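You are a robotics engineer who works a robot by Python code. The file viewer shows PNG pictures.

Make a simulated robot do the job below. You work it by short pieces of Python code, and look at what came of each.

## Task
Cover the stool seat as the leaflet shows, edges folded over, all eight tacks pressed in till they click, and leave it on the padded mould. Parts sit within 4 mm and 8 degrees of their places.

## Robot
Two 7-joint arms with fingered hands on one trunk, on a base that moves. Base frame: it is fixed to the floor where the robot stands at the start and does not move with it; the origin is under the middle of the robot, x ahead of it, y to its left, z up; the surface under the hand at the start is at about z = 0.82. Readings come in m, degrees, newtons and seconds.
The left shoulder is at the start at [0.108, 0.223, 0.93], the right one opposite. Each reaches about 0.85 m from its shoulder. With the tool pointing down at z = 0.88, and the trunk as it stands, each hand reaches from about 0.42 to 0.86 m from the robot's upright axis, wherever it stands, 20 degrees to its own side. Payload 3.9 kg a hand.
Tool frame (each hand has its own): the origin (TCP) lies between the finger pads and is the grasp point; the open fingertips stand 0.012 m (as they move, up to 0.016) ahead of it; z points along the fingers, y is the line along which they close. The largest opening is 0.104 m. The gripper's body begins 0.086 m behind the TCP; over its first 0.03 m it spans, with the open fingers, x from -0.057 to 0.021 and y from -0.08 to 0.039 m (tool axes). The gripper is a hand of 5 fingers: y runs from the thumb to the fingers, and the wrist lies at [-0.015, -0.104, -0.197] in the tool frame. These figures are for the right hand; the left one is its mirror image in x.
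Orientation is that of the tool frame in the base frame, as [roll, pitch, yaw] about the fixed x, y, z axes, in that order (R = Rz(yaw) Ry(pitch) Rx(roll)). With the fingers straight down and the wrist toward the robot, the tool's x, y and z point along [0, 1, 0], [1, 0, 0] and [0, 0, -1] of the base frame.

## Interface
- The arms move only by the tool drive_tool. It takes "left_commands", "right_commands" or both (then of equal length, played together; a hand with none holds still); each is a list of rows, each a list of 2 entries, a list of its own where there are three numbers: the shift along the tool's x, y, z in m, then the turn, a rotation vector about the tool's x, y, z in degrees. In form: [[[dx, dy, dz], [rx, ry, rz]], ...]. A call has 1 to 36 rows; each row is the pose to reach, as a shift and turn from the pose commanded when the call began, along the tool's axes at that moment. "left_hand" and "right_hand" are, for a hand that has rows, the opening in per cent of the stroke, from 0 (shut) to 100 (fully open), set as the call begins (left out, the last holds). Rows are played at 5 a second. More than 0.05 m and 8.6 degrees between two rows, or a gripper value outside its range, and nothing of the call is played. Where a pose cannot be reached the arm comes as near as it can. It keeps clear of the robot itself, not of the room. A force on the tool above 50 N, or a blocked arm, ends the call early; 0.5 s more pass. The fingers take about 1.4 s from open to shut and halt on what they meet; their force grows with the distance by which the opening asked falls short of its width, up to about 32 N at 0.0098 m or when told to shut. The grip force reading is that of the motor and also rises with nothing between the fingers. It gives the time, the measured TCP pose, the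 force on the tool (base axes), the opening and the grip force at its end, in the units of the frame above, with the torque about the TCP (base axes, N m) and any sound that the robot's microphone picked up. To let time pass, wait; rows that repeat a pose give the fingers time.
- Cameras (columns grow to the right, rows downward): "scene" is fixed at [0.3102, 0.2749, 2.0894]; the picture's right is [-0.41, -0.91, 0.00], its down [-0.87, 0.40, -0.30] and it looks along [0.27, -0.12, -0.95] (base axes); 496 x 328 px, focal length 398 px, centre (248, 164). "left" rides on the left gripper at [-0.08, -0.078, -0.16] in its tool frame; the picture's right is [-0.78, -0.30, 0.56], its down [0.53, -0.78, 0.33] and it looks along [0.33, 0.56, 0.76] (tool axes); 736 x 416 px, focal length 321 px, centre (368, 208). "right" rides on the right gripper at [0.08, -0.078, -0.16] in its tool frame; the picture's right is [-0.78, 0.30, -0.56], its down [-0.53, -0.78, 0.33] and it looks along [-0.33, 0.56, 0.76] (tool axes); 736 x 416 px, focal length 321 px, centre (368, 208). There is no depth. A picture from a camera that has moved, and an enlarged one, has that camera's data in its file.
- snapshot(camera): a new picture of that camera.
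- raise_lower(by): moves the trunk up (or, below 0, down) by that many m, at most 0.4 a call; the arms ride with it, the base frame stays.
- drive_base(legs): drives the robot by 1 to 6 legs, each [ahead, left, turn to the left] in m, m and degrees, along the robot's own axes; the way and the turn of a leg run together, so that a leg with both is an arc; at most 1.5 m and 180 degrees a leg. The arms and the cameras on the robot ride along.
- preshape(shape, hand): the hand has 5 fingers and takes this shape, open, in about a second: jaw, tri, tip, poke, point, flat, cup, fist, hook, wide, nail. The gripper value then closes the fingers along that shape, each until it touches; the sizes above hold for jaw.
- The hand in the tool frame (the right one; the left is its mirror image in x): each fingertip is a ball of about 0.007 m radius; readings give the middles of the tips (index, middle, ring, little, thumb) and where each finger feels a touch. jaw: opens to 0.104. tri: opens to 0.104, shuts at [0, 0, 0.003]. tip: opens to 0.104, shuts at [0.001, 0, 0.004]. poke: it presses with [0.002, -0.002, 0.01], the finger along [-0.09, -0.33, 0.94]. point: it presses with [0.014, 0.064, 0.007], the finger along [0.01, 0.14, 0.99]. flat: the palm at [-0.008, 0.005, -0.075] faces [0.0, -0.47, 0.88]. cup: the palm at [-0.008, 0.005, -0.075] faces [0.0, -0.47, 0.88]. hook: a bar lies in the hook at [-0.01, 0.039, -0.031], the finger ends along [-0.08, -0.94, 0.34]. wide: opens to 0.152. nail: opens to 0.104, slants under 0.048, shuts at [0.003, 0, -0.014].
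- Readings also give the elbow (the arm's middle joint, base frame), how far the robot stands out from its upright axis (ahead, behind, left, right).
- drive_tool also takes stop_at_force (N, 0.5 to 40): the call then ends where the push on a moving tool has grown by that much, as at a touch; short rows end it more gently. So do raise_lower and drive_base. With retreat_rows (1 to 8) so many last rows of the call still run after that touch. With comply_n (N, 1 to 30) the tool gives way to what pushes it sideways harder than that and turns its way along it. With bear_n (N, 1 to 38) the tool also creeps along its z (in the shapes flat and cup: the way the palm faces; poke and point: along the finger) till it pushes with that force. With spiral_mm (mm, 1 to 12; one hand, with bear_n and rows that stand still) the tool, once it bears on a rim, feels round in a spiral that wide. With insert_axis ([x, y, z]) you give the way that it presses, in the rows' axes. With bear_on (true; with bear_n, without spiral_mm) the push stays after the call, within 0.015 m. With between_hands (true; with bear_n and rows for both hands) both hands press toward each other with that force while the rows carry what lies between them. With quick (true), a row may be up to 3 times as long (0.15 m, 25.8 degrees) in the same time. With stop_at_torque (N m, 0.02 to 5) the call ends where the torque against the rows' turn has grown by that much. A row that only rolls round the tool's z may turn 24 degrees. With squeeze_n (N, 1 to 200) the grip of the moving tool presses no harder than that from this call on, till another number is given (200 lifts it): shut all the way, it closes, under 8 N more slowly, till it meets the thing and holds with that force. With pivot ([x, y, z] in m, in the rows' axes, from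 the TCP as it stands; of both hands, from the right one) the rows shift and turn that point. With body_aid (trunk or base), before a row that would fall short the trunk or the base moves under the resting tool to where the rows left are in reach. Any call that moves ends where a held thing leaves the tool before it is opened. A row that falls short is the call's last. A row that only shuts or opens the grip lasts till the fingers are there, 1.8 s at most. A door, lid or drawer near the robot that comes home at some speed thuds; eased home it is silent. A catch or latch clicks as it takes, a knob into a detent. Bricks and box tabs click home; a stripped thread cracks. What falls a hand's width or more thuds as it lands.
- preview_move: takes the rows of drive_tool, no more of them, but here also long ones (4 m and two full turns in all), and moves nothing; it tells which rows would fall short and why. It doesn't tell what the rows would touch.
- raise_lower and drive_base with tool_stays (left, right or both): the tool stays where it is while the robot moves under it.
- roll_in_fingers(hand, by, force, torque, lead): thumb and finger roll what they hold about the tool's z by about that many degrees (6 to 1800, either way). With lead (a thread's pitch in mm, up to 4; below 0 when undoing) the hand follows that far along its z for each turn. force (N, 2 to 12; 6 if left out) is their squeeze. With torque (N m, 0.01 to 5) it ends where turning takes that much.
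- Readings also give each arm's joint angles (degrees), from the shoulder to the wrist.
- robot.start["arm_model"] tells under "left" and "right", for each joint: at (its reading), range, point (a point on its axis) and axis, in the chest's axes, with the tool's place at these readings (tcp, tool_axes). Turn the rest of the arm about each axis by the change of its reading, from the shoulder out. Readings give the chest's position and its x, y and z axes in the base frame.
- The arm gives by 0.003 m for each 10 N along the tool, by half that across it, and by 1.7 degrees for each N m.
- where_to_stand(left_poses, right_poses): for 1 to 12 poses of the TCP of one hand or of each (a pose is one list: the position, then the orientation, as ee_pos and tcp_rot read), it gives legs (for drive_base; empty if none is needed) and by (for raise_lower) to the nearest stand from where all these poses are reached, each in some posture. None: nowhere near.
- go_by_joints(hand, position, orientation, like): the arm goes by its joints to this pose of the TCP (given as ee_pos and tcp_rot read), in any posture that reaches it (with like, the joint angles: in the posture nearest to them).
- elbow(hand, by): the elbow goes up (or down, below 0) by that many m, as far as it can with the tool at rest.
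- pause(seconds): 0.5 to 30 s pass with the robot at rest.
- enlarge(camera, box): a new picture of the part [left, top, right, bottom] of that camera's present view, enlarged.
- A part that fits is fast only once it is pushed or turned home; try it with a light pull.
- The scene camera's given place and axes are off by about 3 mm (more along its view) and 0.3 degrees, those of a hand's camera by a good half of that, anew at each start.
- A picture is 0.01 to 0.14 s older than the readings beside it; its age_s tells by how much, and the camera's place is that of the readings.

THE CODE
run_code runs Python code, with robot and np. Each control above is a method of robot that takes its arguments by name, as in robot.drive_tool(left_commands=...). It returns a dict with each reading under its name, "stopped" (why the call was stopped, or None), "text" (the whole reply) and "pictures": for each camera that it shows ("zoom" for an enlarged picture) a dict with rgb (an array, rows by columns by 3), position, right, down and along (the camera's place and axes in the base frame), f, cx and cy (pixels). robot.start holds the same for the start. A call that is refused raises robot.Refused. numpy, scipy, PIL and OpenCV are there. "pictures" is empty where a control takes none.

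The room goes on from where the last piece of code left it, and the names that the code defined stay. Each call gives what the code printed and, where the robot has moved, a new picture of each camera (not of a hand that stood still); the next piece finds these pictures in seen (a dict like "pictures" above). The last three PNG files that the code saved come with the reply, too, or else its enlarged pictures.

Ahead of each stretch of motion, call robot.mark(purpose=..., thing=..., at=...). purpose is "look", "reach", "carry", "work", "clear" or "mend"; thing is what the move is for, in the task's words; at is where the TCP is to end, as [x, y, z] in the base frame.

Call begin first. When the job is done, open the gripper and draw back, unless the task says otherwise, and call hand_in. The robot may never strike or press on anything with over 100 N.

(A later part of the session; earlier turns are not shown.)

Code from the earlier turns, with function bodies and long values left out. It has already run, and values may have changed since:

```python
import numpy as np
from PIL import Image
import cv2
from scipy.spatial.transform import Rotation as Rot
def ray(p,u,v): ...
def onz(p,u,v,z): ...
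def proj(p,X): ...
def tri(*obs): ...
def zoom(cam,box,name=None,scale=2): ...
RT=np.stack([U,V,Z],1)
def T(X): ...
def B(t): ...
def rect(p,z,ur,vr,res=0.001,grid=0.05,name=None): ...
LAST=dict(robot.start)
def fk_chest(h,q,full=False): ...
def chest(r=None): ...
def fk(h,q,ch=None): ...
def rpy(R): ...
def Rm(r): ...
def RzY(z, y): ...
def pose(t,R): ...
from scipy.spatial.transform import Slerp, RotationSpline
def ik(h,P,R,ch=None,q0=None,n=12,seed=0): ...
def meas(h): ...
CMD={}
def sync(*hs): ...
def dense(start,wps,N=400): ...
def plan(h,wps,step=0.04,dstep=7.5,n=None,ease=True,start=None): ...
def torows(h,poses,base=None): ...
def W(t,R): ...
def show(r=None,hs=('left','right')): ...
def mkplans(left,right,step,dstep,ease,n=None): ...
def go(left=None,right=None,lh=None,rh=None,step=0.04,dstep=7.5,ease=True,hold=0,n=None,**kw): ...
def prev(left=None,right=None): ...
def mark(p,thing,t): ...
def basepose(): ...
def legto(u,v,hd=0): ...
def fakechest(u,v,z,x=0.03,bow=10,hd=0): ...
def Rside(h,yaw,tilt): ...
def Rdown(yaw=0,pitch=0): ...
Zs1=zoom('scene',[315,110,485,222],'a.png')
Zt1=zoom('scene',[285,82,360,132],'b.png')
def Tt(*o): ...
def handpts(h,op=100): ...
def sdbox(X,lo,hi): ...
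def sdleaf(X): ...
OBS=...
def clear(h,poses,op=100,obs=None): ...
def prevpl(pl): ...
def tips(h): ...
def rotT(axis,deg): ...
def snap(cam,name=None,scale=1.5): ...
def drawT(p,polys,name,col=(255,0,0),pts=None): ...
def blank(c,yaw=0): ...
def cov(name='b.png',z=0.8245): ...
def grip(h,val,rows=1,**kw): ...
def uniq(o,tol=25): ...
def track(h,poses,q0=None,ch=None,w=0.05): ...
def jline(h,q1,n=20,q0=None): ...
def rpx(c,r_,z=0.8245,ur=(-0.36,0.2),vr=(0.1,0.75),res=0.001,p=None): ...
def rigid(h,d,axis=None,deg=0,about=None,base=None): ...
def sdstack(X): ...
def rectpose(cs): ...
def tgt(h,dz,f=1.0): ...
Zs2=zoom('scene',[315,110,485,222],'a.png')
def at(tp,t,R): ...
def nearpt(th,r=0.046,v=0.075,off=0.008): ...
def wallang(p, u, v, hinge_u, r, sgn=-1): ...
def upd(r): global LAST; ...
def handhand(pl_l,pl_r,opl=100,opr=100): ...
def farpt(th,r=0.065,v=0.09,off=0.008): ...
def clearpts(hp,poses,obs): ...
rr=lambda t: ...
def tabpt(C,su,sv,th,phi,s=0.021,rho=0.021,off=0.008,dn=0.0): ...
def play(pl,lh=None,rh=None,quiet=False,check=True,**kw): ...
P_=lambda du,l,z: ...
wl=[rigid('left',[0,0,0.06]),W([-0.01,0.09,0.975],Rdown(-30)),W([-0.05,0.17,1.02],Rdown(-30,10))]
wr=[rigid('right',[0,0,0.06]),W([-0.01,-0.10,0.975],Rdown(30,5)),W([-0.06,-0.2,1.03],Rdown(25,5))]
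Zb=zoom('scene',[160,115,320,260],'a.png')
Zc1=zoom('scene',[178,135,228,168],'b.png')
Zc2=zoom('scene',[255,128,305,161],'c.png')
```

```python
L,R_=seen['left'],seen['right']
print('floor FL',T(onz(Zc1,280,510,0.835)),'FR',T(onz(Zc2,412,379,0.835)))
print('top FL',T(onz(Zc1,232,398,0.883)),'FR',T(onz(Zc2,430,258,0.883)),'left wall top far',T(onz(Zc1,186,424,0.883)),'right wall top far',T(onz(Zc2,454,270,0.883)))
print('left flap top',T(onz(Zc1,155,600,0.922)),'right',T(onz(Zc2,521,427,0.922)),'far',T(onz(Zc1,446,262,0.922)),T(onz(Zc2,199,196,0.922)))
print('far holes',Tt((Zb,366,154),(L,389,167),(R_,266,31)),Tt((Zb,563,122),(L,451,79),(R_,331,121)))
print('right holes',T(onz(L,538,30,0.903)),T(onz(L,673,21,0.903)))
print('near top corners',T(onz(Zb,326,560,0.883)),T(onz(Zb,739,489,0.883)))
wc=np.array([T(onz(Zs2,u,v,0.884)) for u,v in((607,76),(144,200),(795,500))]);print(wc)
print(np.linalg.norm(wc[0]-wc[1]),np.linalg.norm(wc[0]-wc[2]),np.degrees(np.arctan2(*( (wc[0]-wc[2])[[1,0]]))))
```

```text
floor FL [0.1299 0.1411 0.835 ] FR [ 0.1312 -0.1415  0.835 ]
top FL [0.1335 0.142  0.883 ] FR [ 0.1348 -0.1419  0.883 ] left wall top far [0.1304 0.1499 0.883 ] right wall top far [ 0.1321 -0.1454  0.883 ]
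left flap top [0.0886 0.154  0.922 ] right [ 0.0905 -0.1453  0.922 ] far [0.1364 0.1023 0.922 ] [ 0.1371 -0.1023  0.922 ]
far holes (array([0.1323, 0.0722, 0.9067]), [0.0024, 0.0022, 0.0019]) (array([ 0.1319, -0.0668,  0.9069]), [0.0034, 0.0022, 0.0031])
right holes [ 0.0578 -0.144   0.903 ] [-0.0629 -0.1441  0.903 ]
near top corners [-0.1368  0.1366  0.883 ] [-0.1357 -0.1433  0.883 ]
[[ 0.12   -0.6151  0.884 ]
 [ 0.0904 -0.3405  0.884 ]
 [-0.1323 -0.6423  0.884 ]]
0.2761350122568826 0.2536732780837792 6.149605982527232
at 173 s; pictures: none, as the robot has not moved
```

```python
mark('reach','wadding',[-0.035,-0.362,0.882])
leg=legto(-0.525,-0.285,0)
r=upd(robot.drive_base(legs=[leg]))
r=upd(robot.preshape(shape='jaw',hand='right'));sync();show(r);print(basepose())
OBS['box']=lambda X:sdbox(X,[-0.137,-0.147,0.83],[0.137,0.155,0.923])
Rw=Rside('left',18,4)
Rf=Rside('right',10,4)
mL=Slerp([0,1],Rot.from_matrix([CMD['left'][1],Rw]));mR=Slerp([0,1],Rot.from_matrix([CMD['right'][1],Rf]))
wl=[(B([-0.06,-0.21,1.01]),mL(0.5).as_matrix()),(B([-0.05,-0.295,0.95]),mL(0.92).as_matrix()),W([-0.043,-0.322,0.886],Rw)]
wr=[(B([-0.05,-0.62,1.02]),mR(0.45).as_matrix()),W([-0.02,-0.72,0.96],Rf)]
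pl=mkplans(wl,wr,0.04,7.5,True)
clear('left',pl['left'],25);clear('right',pl['right'],60);prevpl(pl)
for h in pl:
    for e,q in track(h,pl[h])[::4]: print(h,round(e,1),q.round())
```

```text
t=177.2 stopped: None
  left T [-0.0651 -0.0981  1.0233] dcmd [0. 0. 0.] 0.0deg F [0.1 0.  0.1] M [-0.01 -0.    0.03] w 0.0868 g 0.1 q [ 80  60 -60 124  70 -70  33]
  right T [-0.0749 -0.4669  1.0291] dcmd [0. 0. 0.] 0.0deg F [ 0.4  0.  -0.1] M [-0.    0.01  0.02] w 0.0952 g 0.1 q [ 115   64  -99  124 -102   60 -139]
(np.float64(-0.529074800555722), np.float64(-0.2867204044692944), -0.09999999999999964)
left 23 {'table': (0.0134, 22, [-0.01, 0.041, -0.035]), 'mould': (0.0336, 22, [0.001, -0.011, -0.106]), 'leaflet': (0.2711, 22, [-0.085, -0.085, -0.17]), 'stack': (0.0154, 22, [0.011, 0.02, 0.004]), 'box': (0.0164, 22, [0.015, -0.082, -0.168])}
right 23 {'table': (0.0992, 22, [-0.011, 0.038, 0.004]), 'mould': (0.3136, 0, [0.006, 0.038, 0.004]), 'leaflet': (0.4357, 0, [0.006, 0.038, 0.004]), 'stack': (0.0701, 22, [-0.028, 0.038, 0.0]), 'box': (0.32, 0, [0.006, 0.038, 0.004])}
every row is in reach
left 0.0 [ 81.  59. -60. 121.  71. -71.  35.]
left 0.0 [ 83.  52. -62. 116.  75. -77.  62.]
left 0.0 [ 82.  47. -64. 111.  80. -77.  87.]
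left 0.0 [ 79.  44. -64. 109.  84. -74. 113.]
left 0.0 [ 73.  42. -64. 109.  84. -66. 138.]
left 0.0 [ 60.  36. -64. 107.  74. -56. 163.]
right 0.0 [ 114.   63.  -98.  121.  -99.   61. -140.]
right 0.0 [ 110.   69.  -94.  107.  -84.   67. -140.]
right 0.0 [ 105.   70.  -91.   91.  -72.   75. -136.]
right 0.0 [ 100.   69.  -90.   75.  -62.   82. -128.]
right 0.0 [  95.   67.  -90.   60.  -52.   88. -118.]
right 0.0 [  87.   64.  -90.   47.  -42.   92. -105.]
at 178 s; pictures: scene, right, left
```

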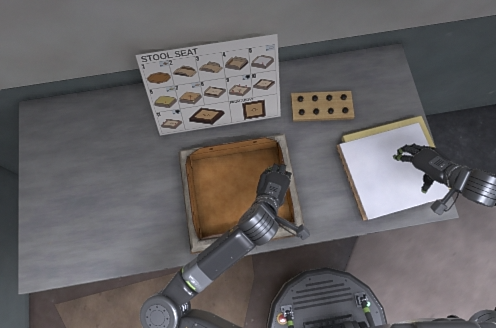

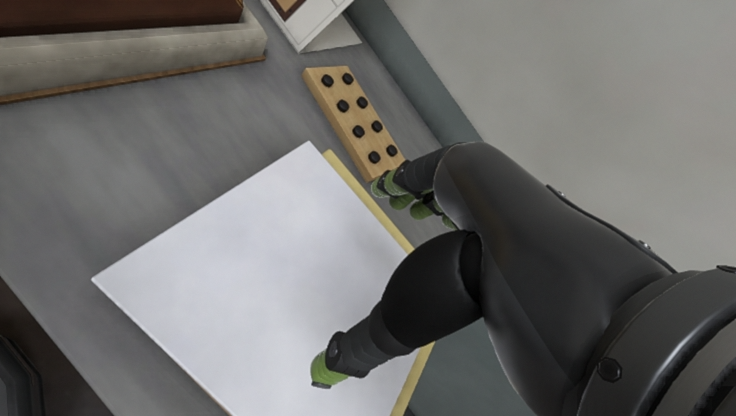

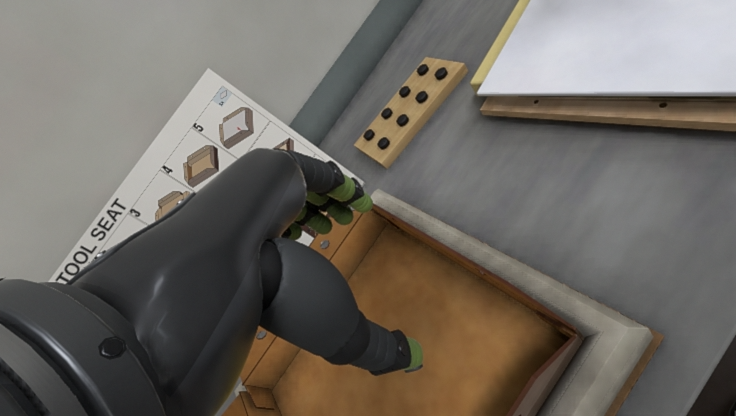

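```python
Zq=zoom('left',[455,55,595,135],'a.png',1.5)
Zs3=zoom('scene',[330,120,390,160],'b.png')
Zq2=zoom('right',[280,120,380,177],'c.png',1.5)
```

```text
at 181 s; pictures: a.png, b.png, c.png
```

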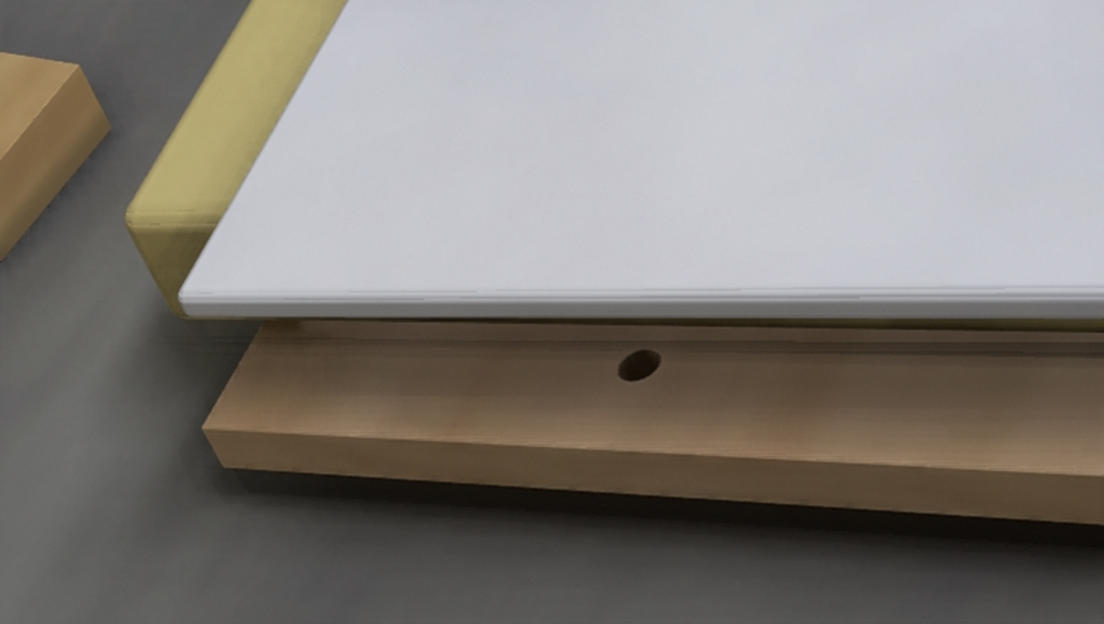

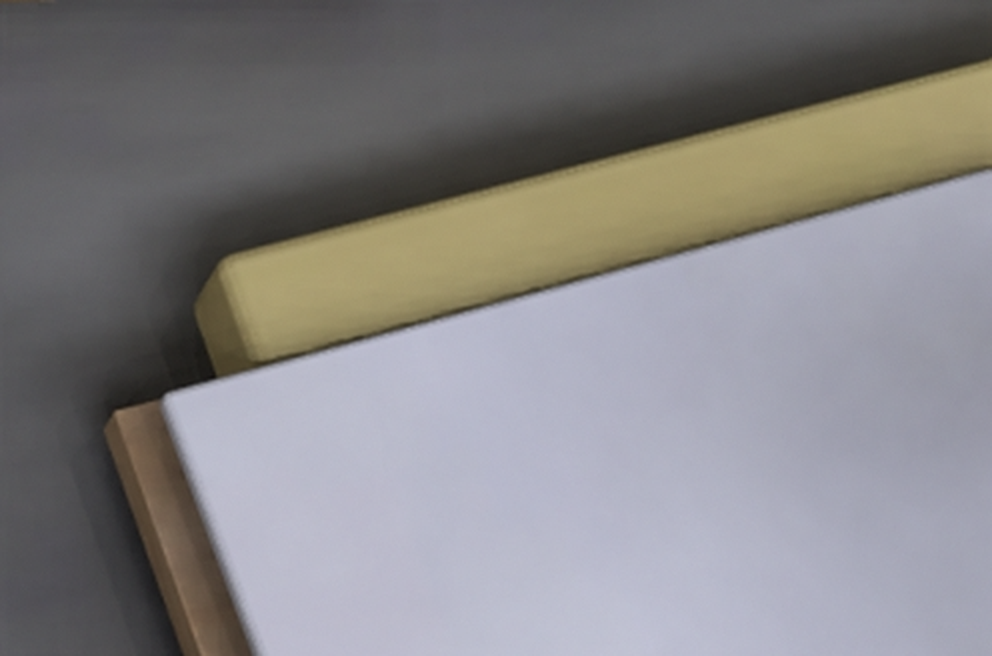

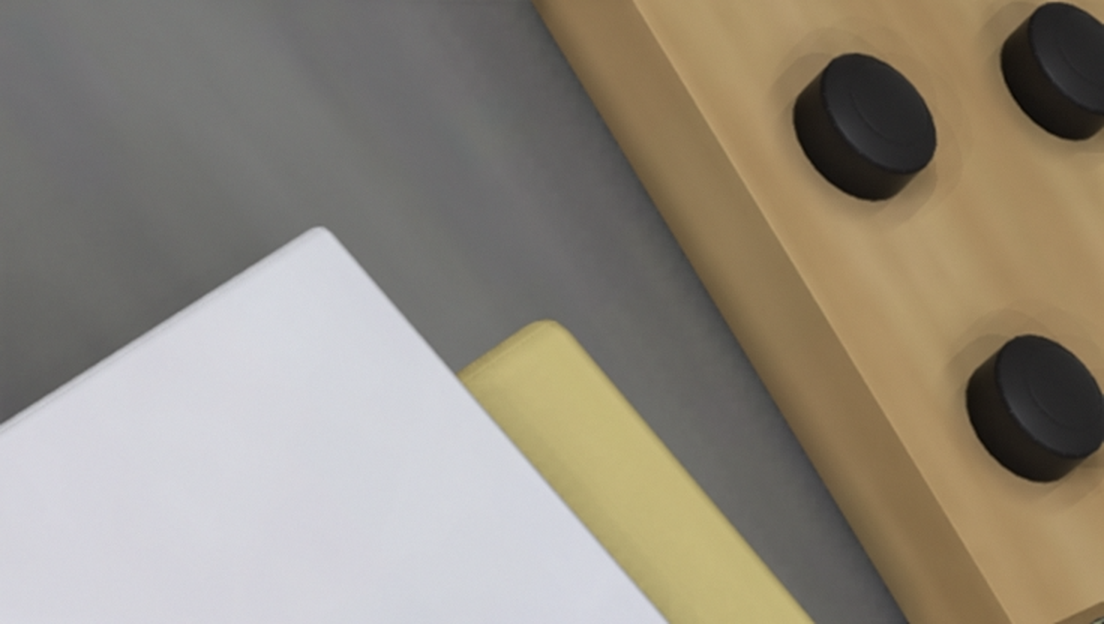

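```python
w_=Tt((Zq,179,295),(Zs3,165,395),(Zq2,321,224));print('wad top',w_,Tt((Zq,179,295),(Zq2,321,224)))
f_=Tt((Zq,125,214),(Zs3,224,257),(Zq2,550,314));print('foam top',f_)
b_=Tt((Zq,203,429),(Zs3,115,412));print('board top',b_)
def vert(p,u,v,xy):
    o,d=ray(p,u,v);o=T(o);d=d@RT;s=((np.array(xy[:2])-o[:2])@d[:2])/(d[:2]@d[:2]);return (o+s*d)
print('wad',vert(Zq,179,295,w_[0]),vert(Zq,188,318,w_[0]))
print('foam',vert(Zq,125,214,f_[0]),vert(Zq,178,318,f_[0]))
print('board',vert(Zq,203,429,b_[0]),vert(Zq,224,466,b_[0]))
print('hole',T(onz(Zq,639,365,b_[0][2])),T(onz(Zq,617,367,b_[0][2])),T(onz(Zq,661,362,b_[0][2])))
```

```text
wad top (array([ 0.0898, -0.3398,  0.8799]), [0.0033, 0.0027, 0.0024]) (array([ 0.088 , -0.3385,  0.8806]), [0.0025, 0.0025])
foam top (array([ 0.1182, -0.36  ,  0.8735]), [0.0035, 0.0031, 0.0026])
board top (array([ 0.1044, -0.3446,  0.8349]), [0.0003, 0.0003])
wad [ 0.0891 -0.3408  0.8759] [ 0.0893 -0.3405  0.8708]
foam [ 0.1173 -0.3612  0.8696] [ 0.1175 -0.3609  0.8433]
board [ 0.1046 -0.3444  0.8349] [ 0.1045 -0.3445  0.8245]
hole [ 0.0354 -0.3678  0.8349] [ 0.0386 -0.367   0.8349] [ 0.0323 -0.3688  0.8349]
at 181 s; pictures: none, as the robot has not moved
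```

```python
LOG=[]
def logpics(pics):
    for k,p in pics.items():
        if k in('left','right','scene'): LOG.append(dict(cam=k,p=p,t=LAST['clock'],pose=meas(k) if k!='scene' else None))
logpics(seen)
def tipoverlay(h,box,name):
    p=zoom(h,box,None,1.5);P,R=meas(h);im=np.ascontiguousarray(p['rgb'].copy())
    for t in LAST[h+'_fingertips']:
        X=P+R@np.array(t);q=proj(p,X);d=np.linalg.norm(X-p['position'])
        cv2.circle(im,tuple(int(x) for x in np.round((q-0.5)*16)),int(16*p['f']*0.007/d),(255,0,0),1,cv2.LINE_AA,4)
    Image.fromarray(im).save(name);return p
a=tipoverlay('left',[290,150,410,218+30],'a.png');b=tipoverlay('right',[350,150,470,248],'b.png');c=tipoverlay('left',[370,320,460,390],'c.png')
```

```text
at 185 s; pictures: a.png, b.png, c.png
```

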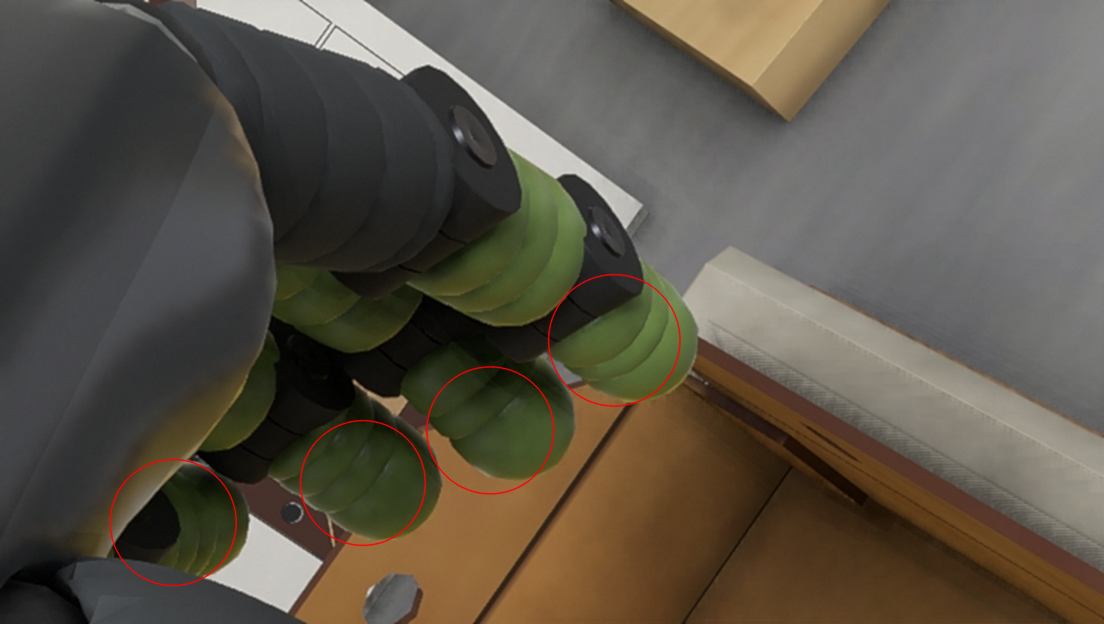

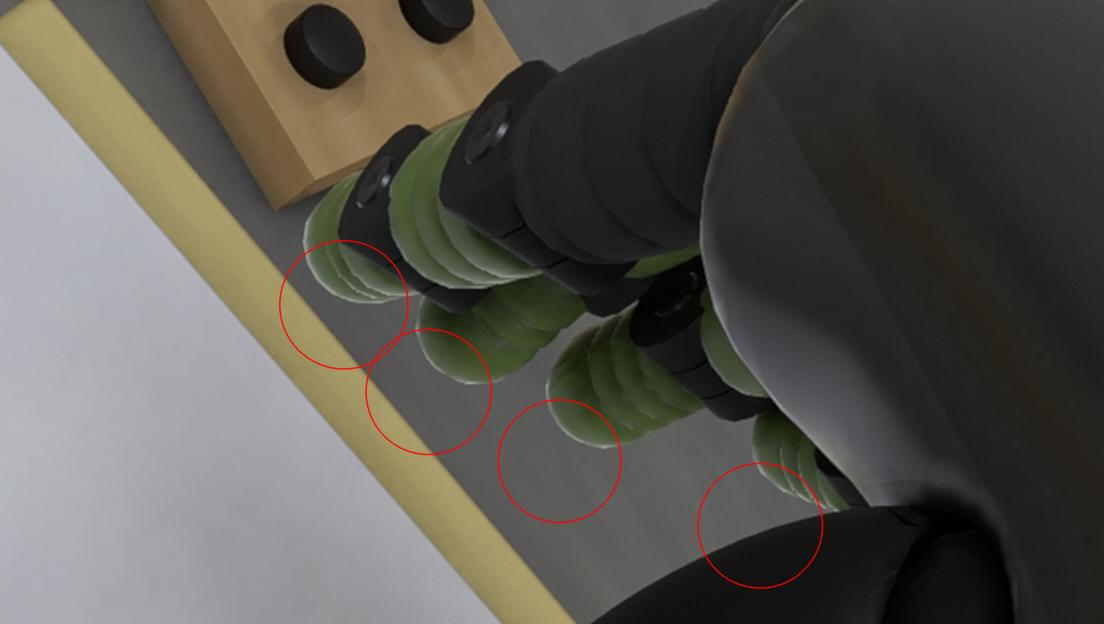

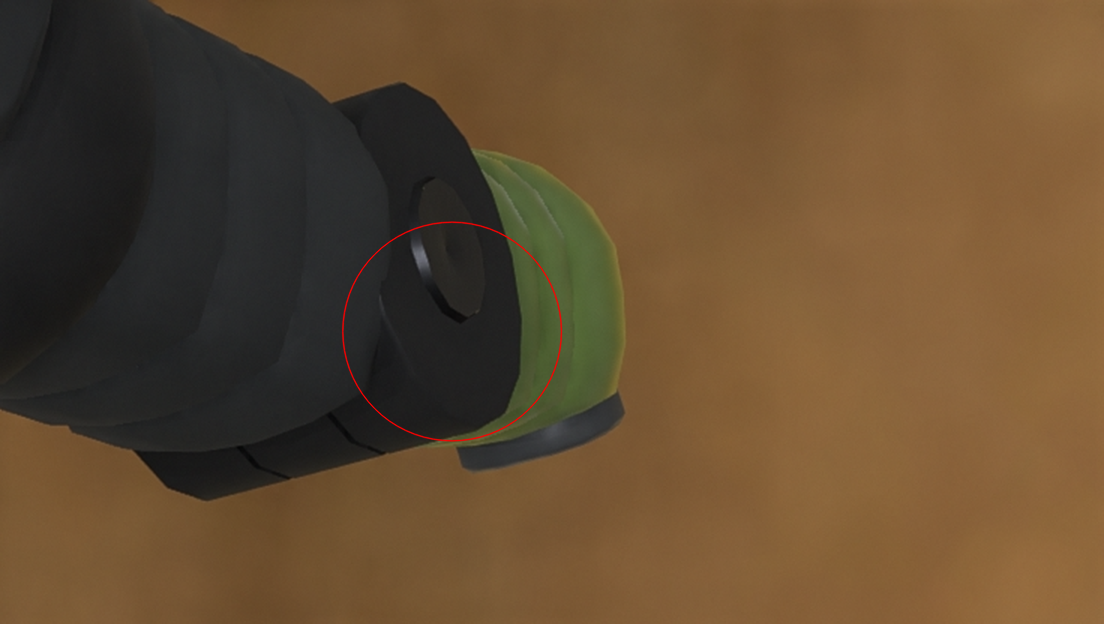

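```python
_upd0=upd
def upd(r):
    r=_upd0(r)
    if r.get('pictures'): logpics(r['pictures'])
    return r
Rw=Rside('left',19,7)
mL=Slerp([0,1],Rot.from_matrix([CMD['left'][1],Rw]))
wl=[(B([-0.06,-0.21,1.01]),mL(0.5).as_matrix()),(B([-0.05,-0.30,0.95]),mL(0.92).as_matrix()),W([-0.042,-0.328,0.882],Rw)]
wr=[(B([-0.05,-0.62,1.02]),mR(0.45).as_matrix()),W([-0.02,-0.72,0.95],Rf)]
pl=mkplans(wl,wr,0.04,7.5,True);clear('left',pl['left'],22)
r=play(pl,lh=22,rh=60)
a=tipoverlay('left',[300,190,460,330],'a.png');b=tipoverlay('right',[340,160,470,270],'b.png')
```

```text
left 23 {'table': (0.0123, 22, [-0.01, 0.04, -0.035]), 'mould': (0.0407, 22, [0.001, -0.011, -0.106]), 'leaflet': (0.2737, 22, [-0.085, -0.085, -0.17]), 'stack': (0.0099, 22, [0.028, 0.018, 0.0]), 'box': (0.0259, 22, [0.015, -0.082, -0.168])}
t=192.8 stopped: None
  left T [-0.0433 -0.3333  0.8852] dcmd [-1.3 -5.3  3.2] 0.3deg F [-0.6  0.  -0.2] M [0.03 0.01 0.02] w 0.0238 g 0.1 q [ 52  29 -60 105  63 -59 170]
  right T [-0.0229 -0.7249  0.9499] dcmd [-2.9 -4.9 -0.1] 0.2deg F [0.4 0.3 0.8] M [0.01 0.02 0.02] w 0.0628 g 0.1 q [  90   65 -103   45  -31   89 -106]
  > left joints allow a turn about the tool's z of: [110.0, -30.0]
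  > right joints allow a turn about the tool's z of: [20.0, -60.0]
at 193 s; pictures: scene, right, left, a.png, b.png
```

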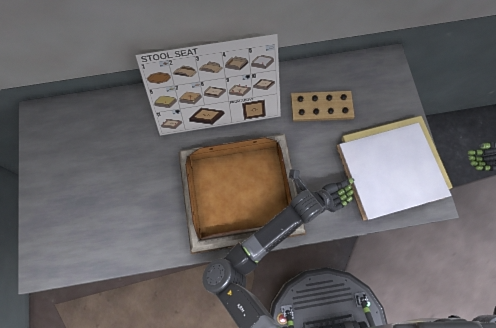

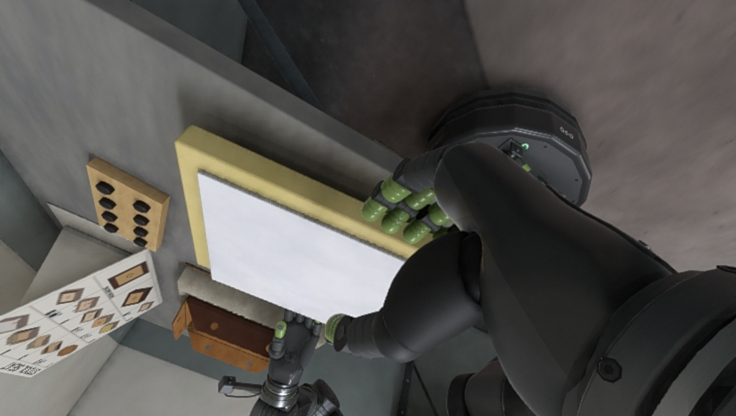

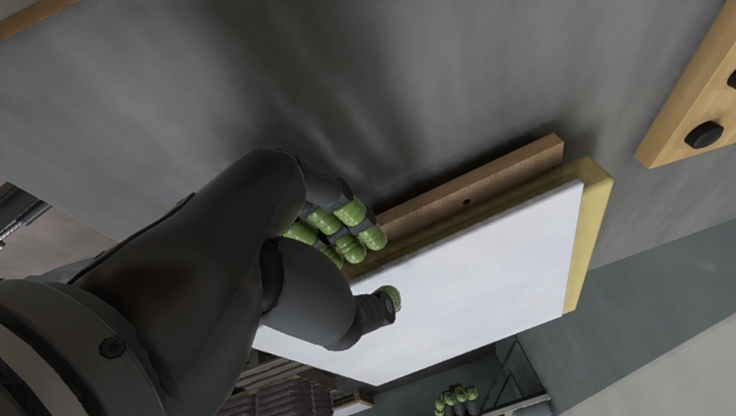

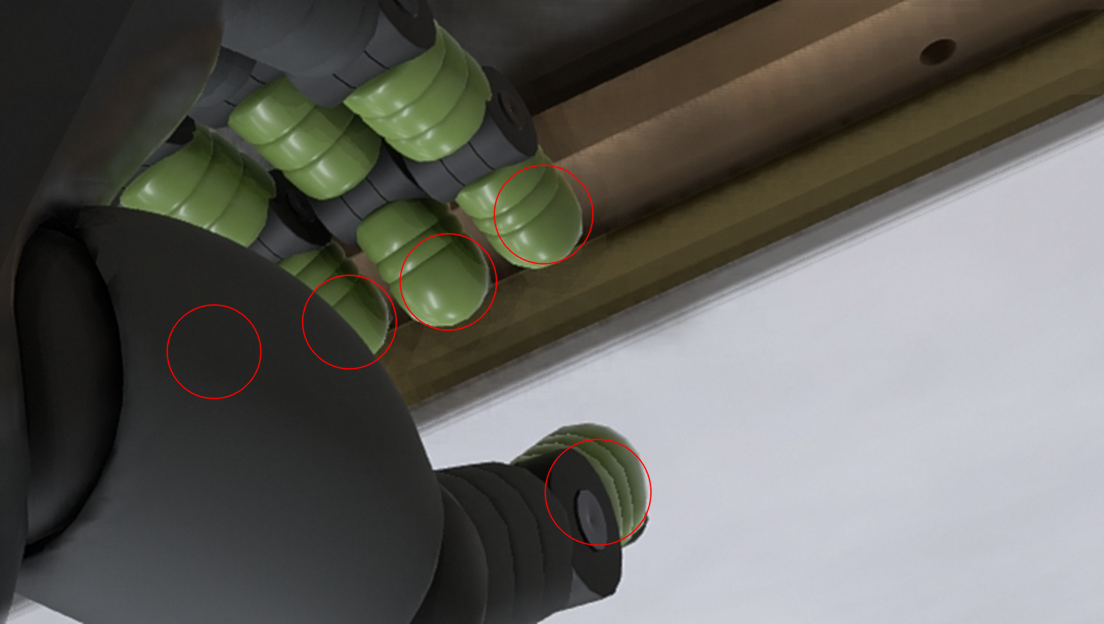

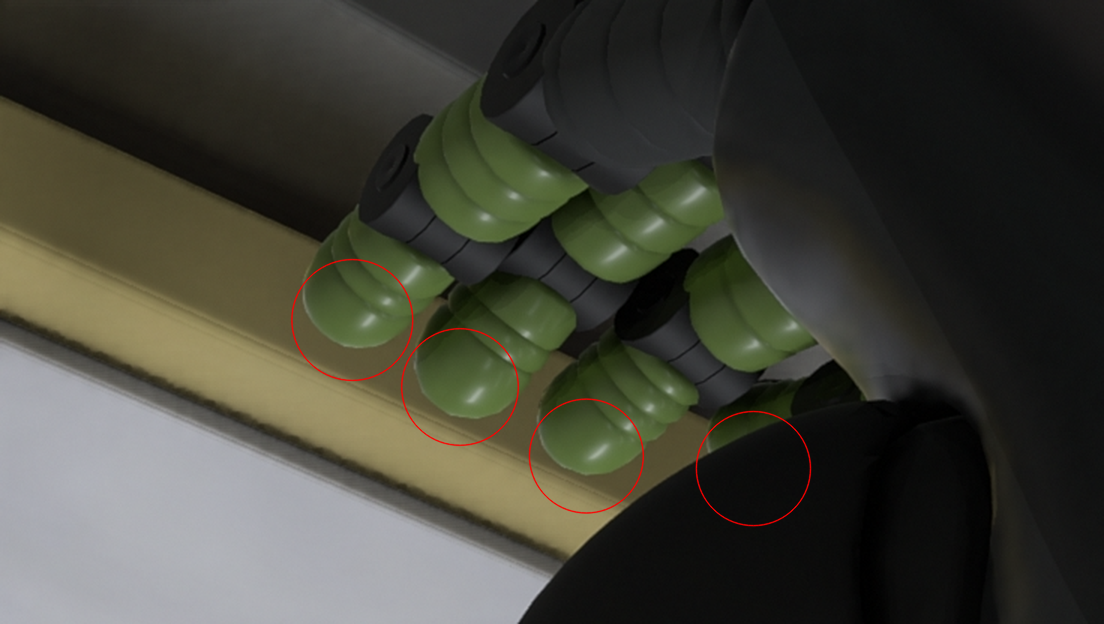

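```python
CORR={'left':(0.0010,-0.0003),'right':(-0.0006,0.0031)}
def fix(p,cam):
    if cam not in CORR or p.get('fixed'): return p
    p=dict(p);a,b=CORR[cam];p['position']=np.array(p['position'])+a*np.array(p['right'])+b*np.array(p['down']);p['fixed']=True;return p
_zoom0=zoom;_snap0=snap
def zoom(cam,box,name=None,scale=None): return fix(_zoom0(cam,box,name,scale or (2 if cam=='scene' else 1.5)),cam)
def snap(cam,name=None,scale=1.5): return fix(_snap0(cam,name,scale),cam)
Zq3=zoom('left',[520,120,660,200],'a.png')
Zq4=zoom('right',[160,110,280,180],'b.png')
print(Tt((fix(Zq,'left'),179,295),(fix(Zq2,'right'),321,224),(Zs3,165,395)))
```

```text
(array([ 0.0904, -0.3413,  0.8772]), [0.0026, 0.0018, 0.0024])
at 193 s; pictures: a.png, b.png
```

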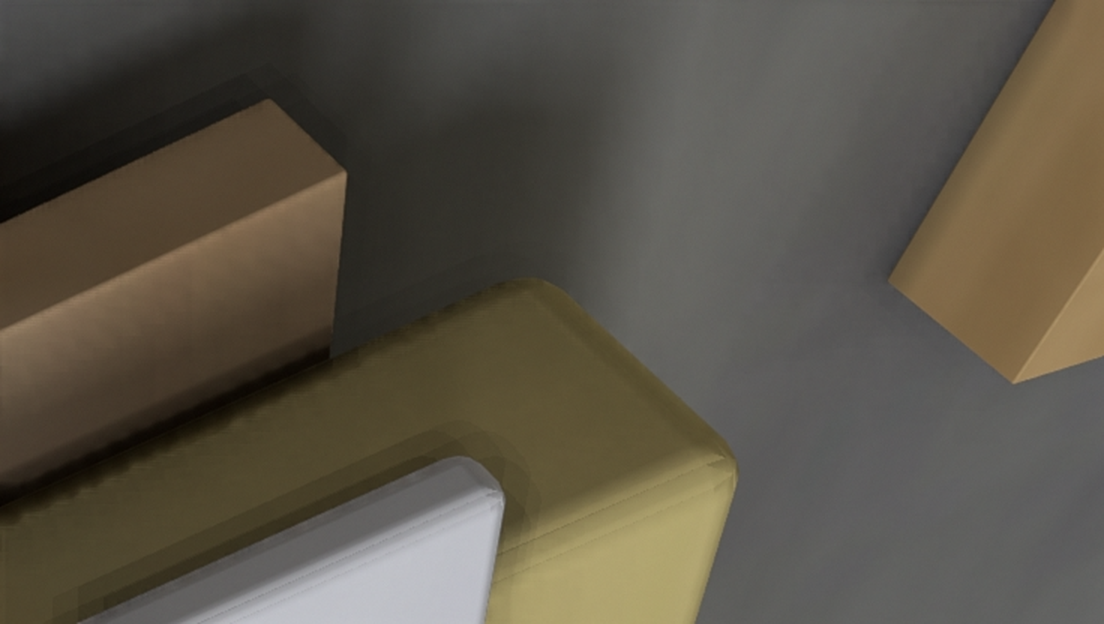

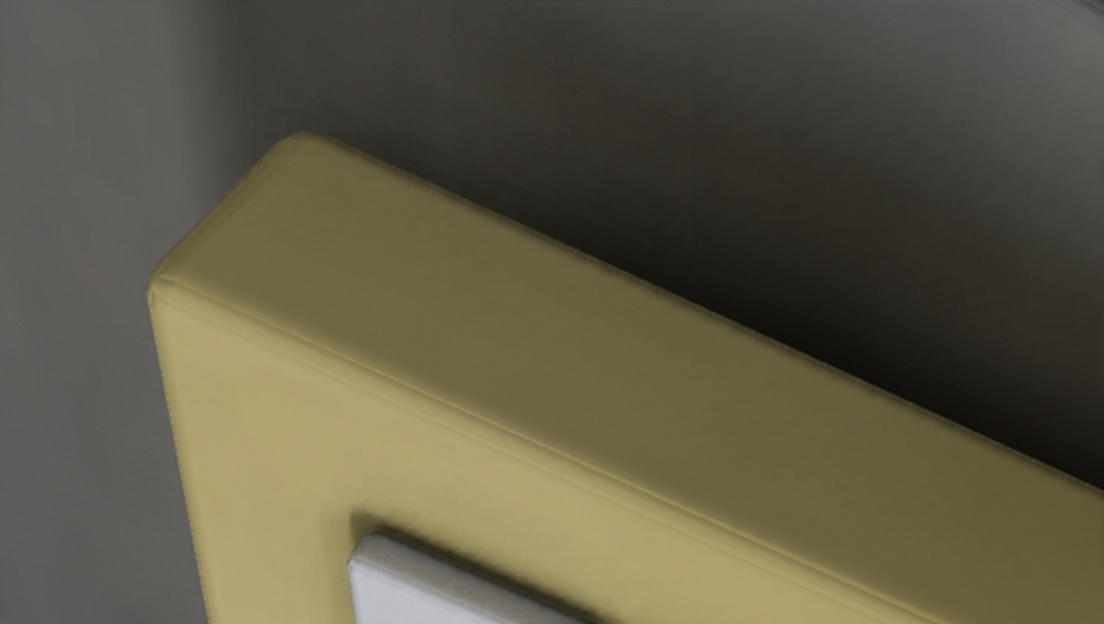

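```python
Zql=fix(Zq,'left')
w_=Tt((Zq3,505,492),(Zs3,164,395));print('wad top',w_,Tt((Zq3,505,492),(Zql,178,294)),vert(Zq3,462,452,w_[0]))
f_=Tt((Zq3,740,463),(Zs3,223,256));print('foam top',f_,vert(Zq3,534,271,f_[0]))
b_=Tt((Zq3,347,172),(Zs3,115,412));print('board top',b_,Tt((Zq3,347,172),(Zql,203,429)),vert(Zq3,270,98,b_[0]))
print('holder bottom/top',T(onz(Zq3,889,281,0.8225)),Tt((Zq3,1014,383),(Zt1,915,460)),vert(Zq3,889,281,Tt((Zq3,1014,383),(Zt1,915,460))[0]))
f2=Tt((Zq4,146,284),(Zs1,624,35));print('foam FR',f2,vert(Zq4,301,126,f2[0]));print('wad FR',Tt((Zq4,347,564),(Zs2,608,75)))
print(tips('left'))
```

```text
wad top (array([ 0.0921, -0.3437,  0.8756]), [0.0011, 0.0011]) (array([ 0.0887, -0.3412,  0.8767]), [0.0007, 0.0007]) [ 0.091  -0.3444  0.8706]
foam top (array([ 0.1213, -0.3646,  0.8686]), [0.0012, 0.0012]) [ 0.1204 -0.3652  0.8426]
board top (array([ 0.1015, -0.3435,  0.841 ]), [0.0009, 0.0009]) (array([ 0.097 , -0.3394,  0.8438]), [0.0009, 0.0009]) [ 0.1008 -0.3439  0.8299]
holder bottom/top [ 0.1859 -0.4207  0.8225] (array([ 0.1936, -0.4289,  0.835 ]), [0.0009, 0.0009]) [ 0.1929 -0.4294  0.8171]
foam FR (array([ 0.1432, -0.6358,  0.8752]), [0.0026, 0.0026]) [ 0.1413 -0.635   0.8486]
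wad FR (array([ 0.119 , -0.6166,  0.8813]), [0.0022, 0.0022])
[[-0.037  -0.3337  0.8654]
 [-0.0536 -0.3378  0.8674]
 [-0.0699 -0.3404  0.8659]
 [-0.0886 -0.334   0.8665]
 [-0.0417 -0.339   0.9044]]
at 193 s; pictures: none, as the robot has not moved
```

```python
sync()
r=go(left=[W([-0.040,-0.338,0.8765],Rw),W([-0.036,-0.3625,0.8765],Rw)],step=0.006,lh=16,stop_at_force=3,ease=False)
print(tips('left'))
a=zoom('left',[300,190,460,330],'a.png');b=zoom('scene',[325,165,385,215],'b.png')
```

```text
t=194.7 stopped: stopped in row 6 (left hand): the force on the tool changed by as much as was asked; the commanded pose now lies on the row's line, as far along as the tool got
  left T [-0.0349 -0.3508  0.8734] dcmd [ 1.1 11.7 -3.1] 0.2deg F [ 0.1 -0.3 -0.7] M [ 0.01  0.01 -0.03] w 0.017 g 0.0 q [ 52  25 -60 101  62 -59 169]
  > left joints allow a turn about the tool's z of: [110.0, -90.0]
  > stopped in row 6 (left hand): the force on the tool changed by as much as was asked; the commanded pose now lies on the row's line, as far along as the tool got
[[-0.0283 -0.3503  0.856 ]
 [-0.0449 -0.3567  0.858 ]
 [-0.0602 -0.358   0.8572]
 [-0.0799 -0.351   0.8574]
 [-0.0327 -0.3552  0.8892]]
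at 195 s; pictures: scene, left, a.png, b.png
```

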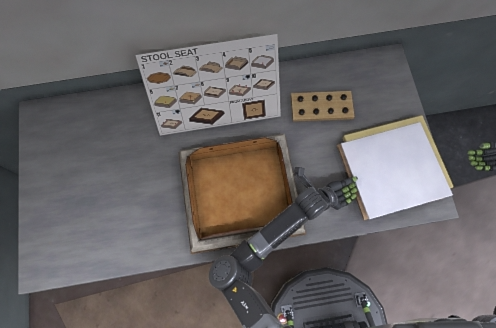

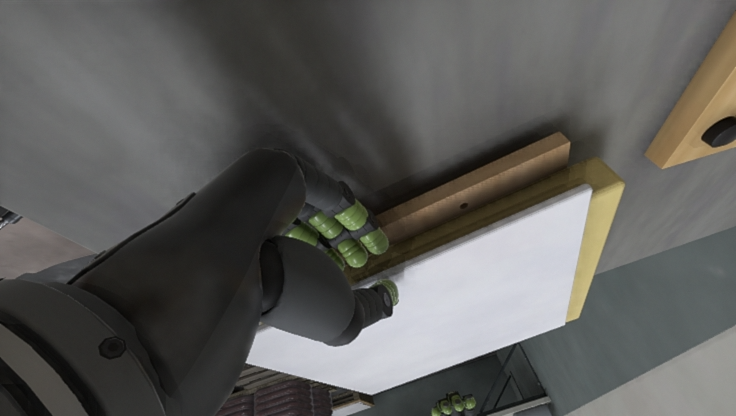

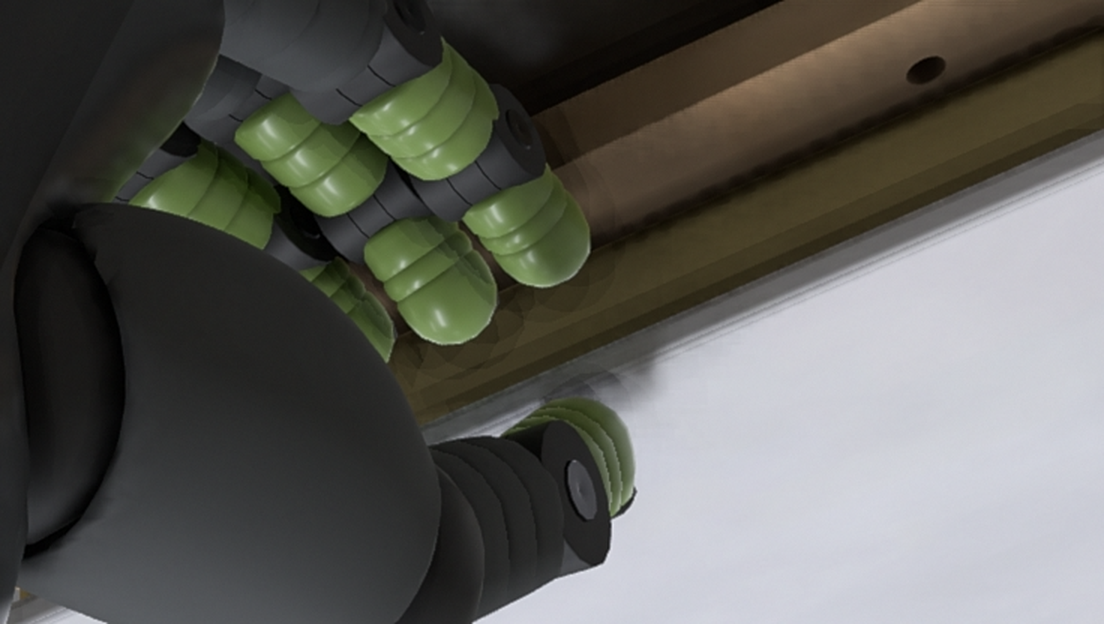

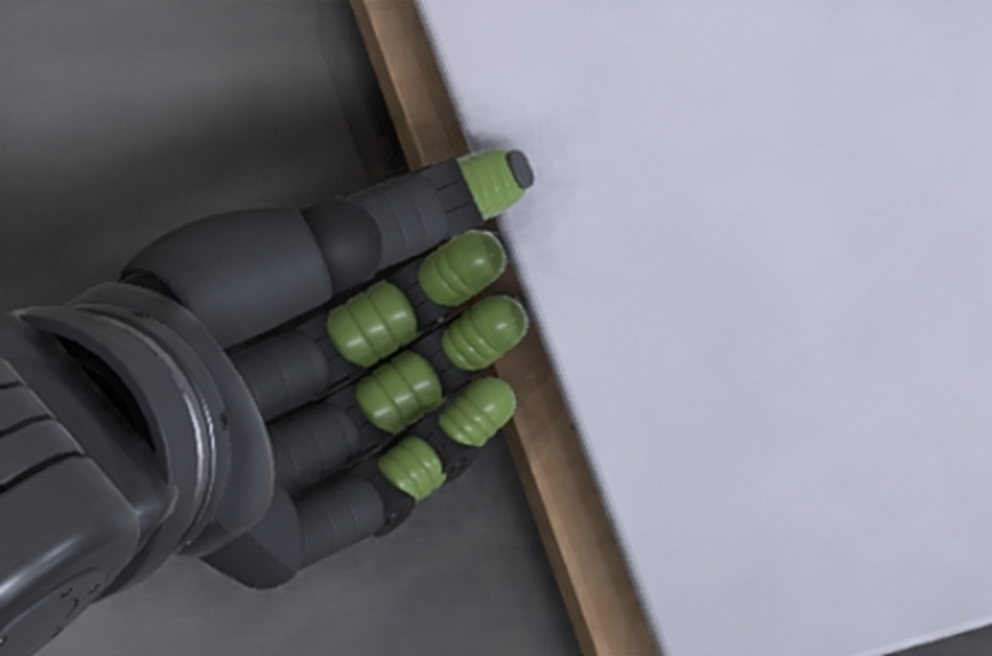

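```python
r=go(left=[W([-0.0355,-0.354,0.8785],Rw),W([-0.0345,-0.3635,0.879],Rw)],step=0.004,stop_at_force=4,ease=False)
print(tips('left'))
a=zoom('left',[300,190,460,330],'a.png');b=zoom('scene',[325,165,385,215],'b.png')
```

```text
t=196.0 stopped: None
  left T [-0.036  -0.3609  0.8811] dcmd [-1.5  2.6  2.1] 0.2deg F [0.1 3.  3.6] M [ 0.09  0.1  -0.03] w 0.0166 g 0.0 q [ 53  24 -60 101  61 -60 171]
  > left_touch: [-, [0.0119, 0.0357, -0.0045], -, -, -]
  > left joints allow a turn about the tool's z of: [110.0, -30.0]
[[-0.0294 -0.3604  0.8637]
 [-0.046  -0.3659  0.8679]
 [-0.0613 -0.3681  0.8649]
 [-0.081  -0.361   0.8651]
 [-0.0339 -0.3654  0.8969]]
at 196 s; pictures: scene, left, a.png, b.png
```

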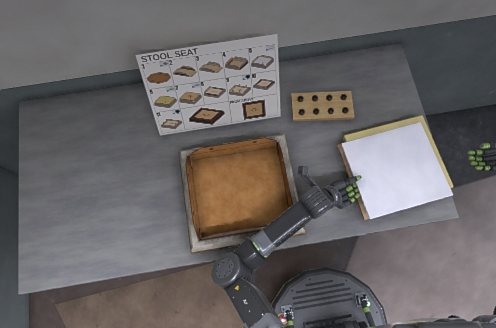

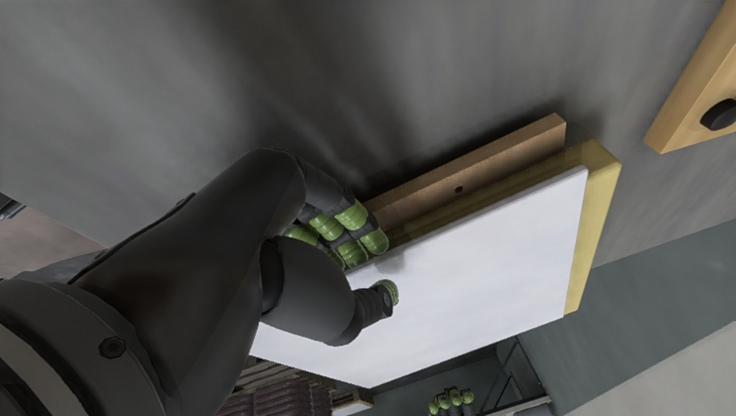

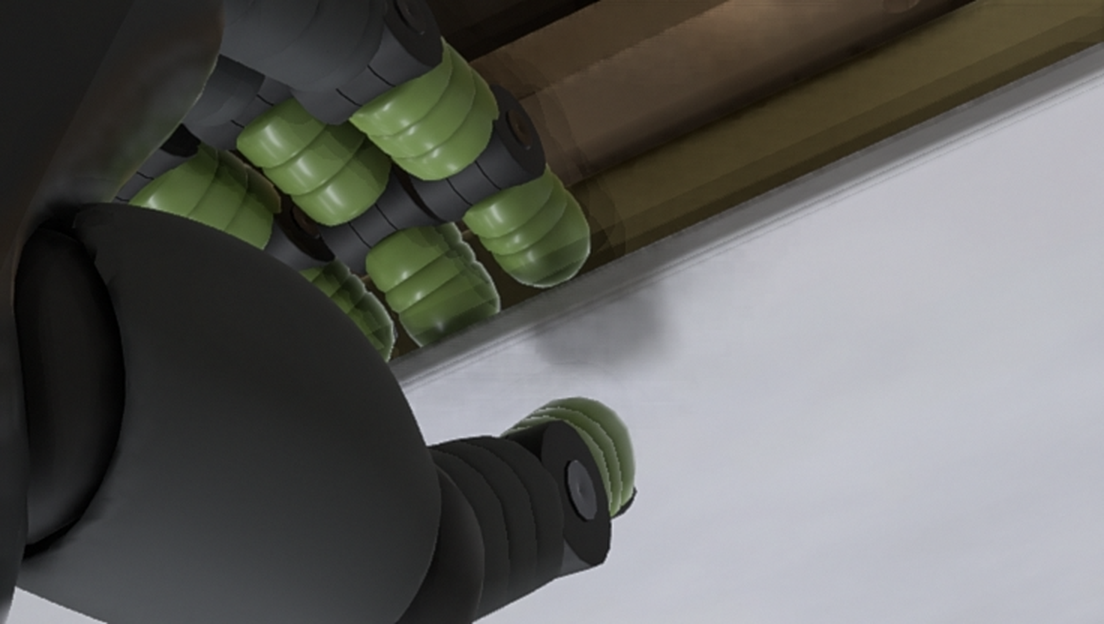

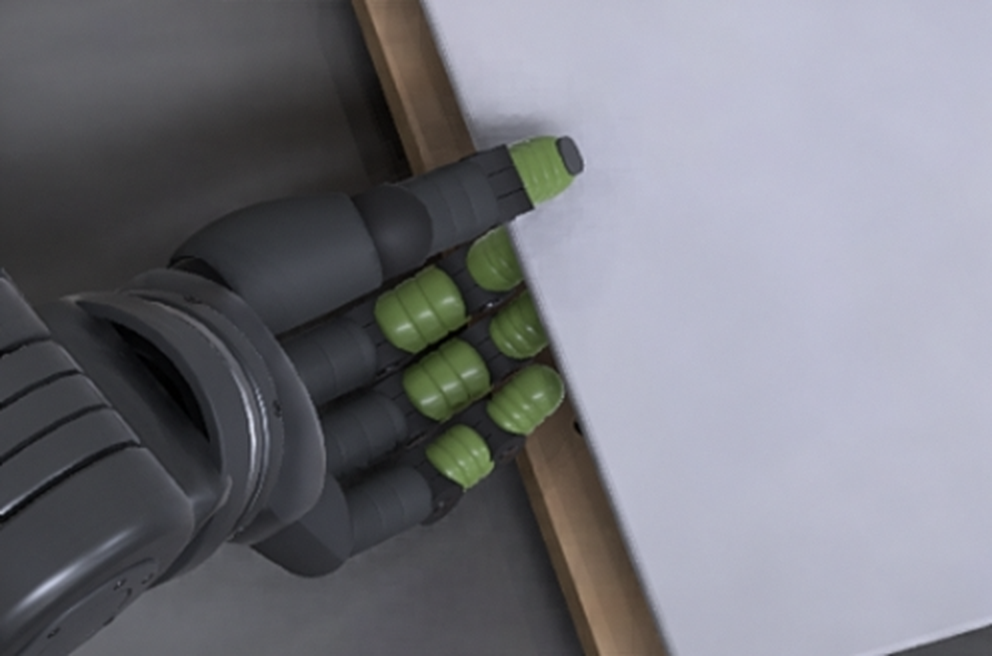

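```python
sync('left')
mark('work','wadding',[-0.039,-0.331,0.878])
r=grip('left',0,squeeze_n=12)
nW=np.array([-np.sin(np.radians(6.15)),np.cos(np.radians(6.15)),0])
r=go(left=[rigid('left',0.01*nW+[0,0,-0.001]),rigid('left',0.032*nW+[0,0,-0.0045])],step=0.008)
a=zoom('left',[300,190,460,330],'a.png');b=zoom('scene',[315,110,485,222],'b.png')
```

```text
t=198.3 stopped: None
  left T [-0.0365 -0.3618  0.8782] dcmd [-0.5 -0.9 -2.9] 0.3deg F [0.1 0.7 1. ] M [ 0.02 -0.17 -0.03] w 0.0003 g 12.9 q [ 52  24 -61 101  61 -59 170]
  > left_mean force: [0.17, 0.1, 1.0]
  > left_touch: [[-0.0058, 0.0015, 0.0043], [0.0111, -0.0006, 0.0035], [0.0276, -0.0004, 0.0007], [0.0434, 0.0012, -0.0102], [0.0003, -0.0047, 0.0037]]
  > right_mean force: [0.04, 0.03, 0.04]
  > left joints allow a turn about the tool's z of: [110.0, -30.0]
t=199.8 stopped: None
  left T [-0.0396 -0.3314  0.8731] dcmd [-0.2 -2.3 -3.5] 0.6deg F [-0.7 -0.8  1.7] M [-0.05 -0.19 -0.14] w 0.0 g 11.9 q [ 50  28 -59 104  63 -59 167]
  > left_touch: [[-0.0054, 0.0009, 0.003], [0.0116, -0.0005, 0.0015], [0.0284, -0.0008, -0.0002], [0.0423, 0.0014, -0.0111], [0.0, -0.0061, 0.0038]]
  > left joints allow a turn about the tool's z of: [100.0, -90.0]
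at 200 s; pictures: scene, left, a.png, b.png
```

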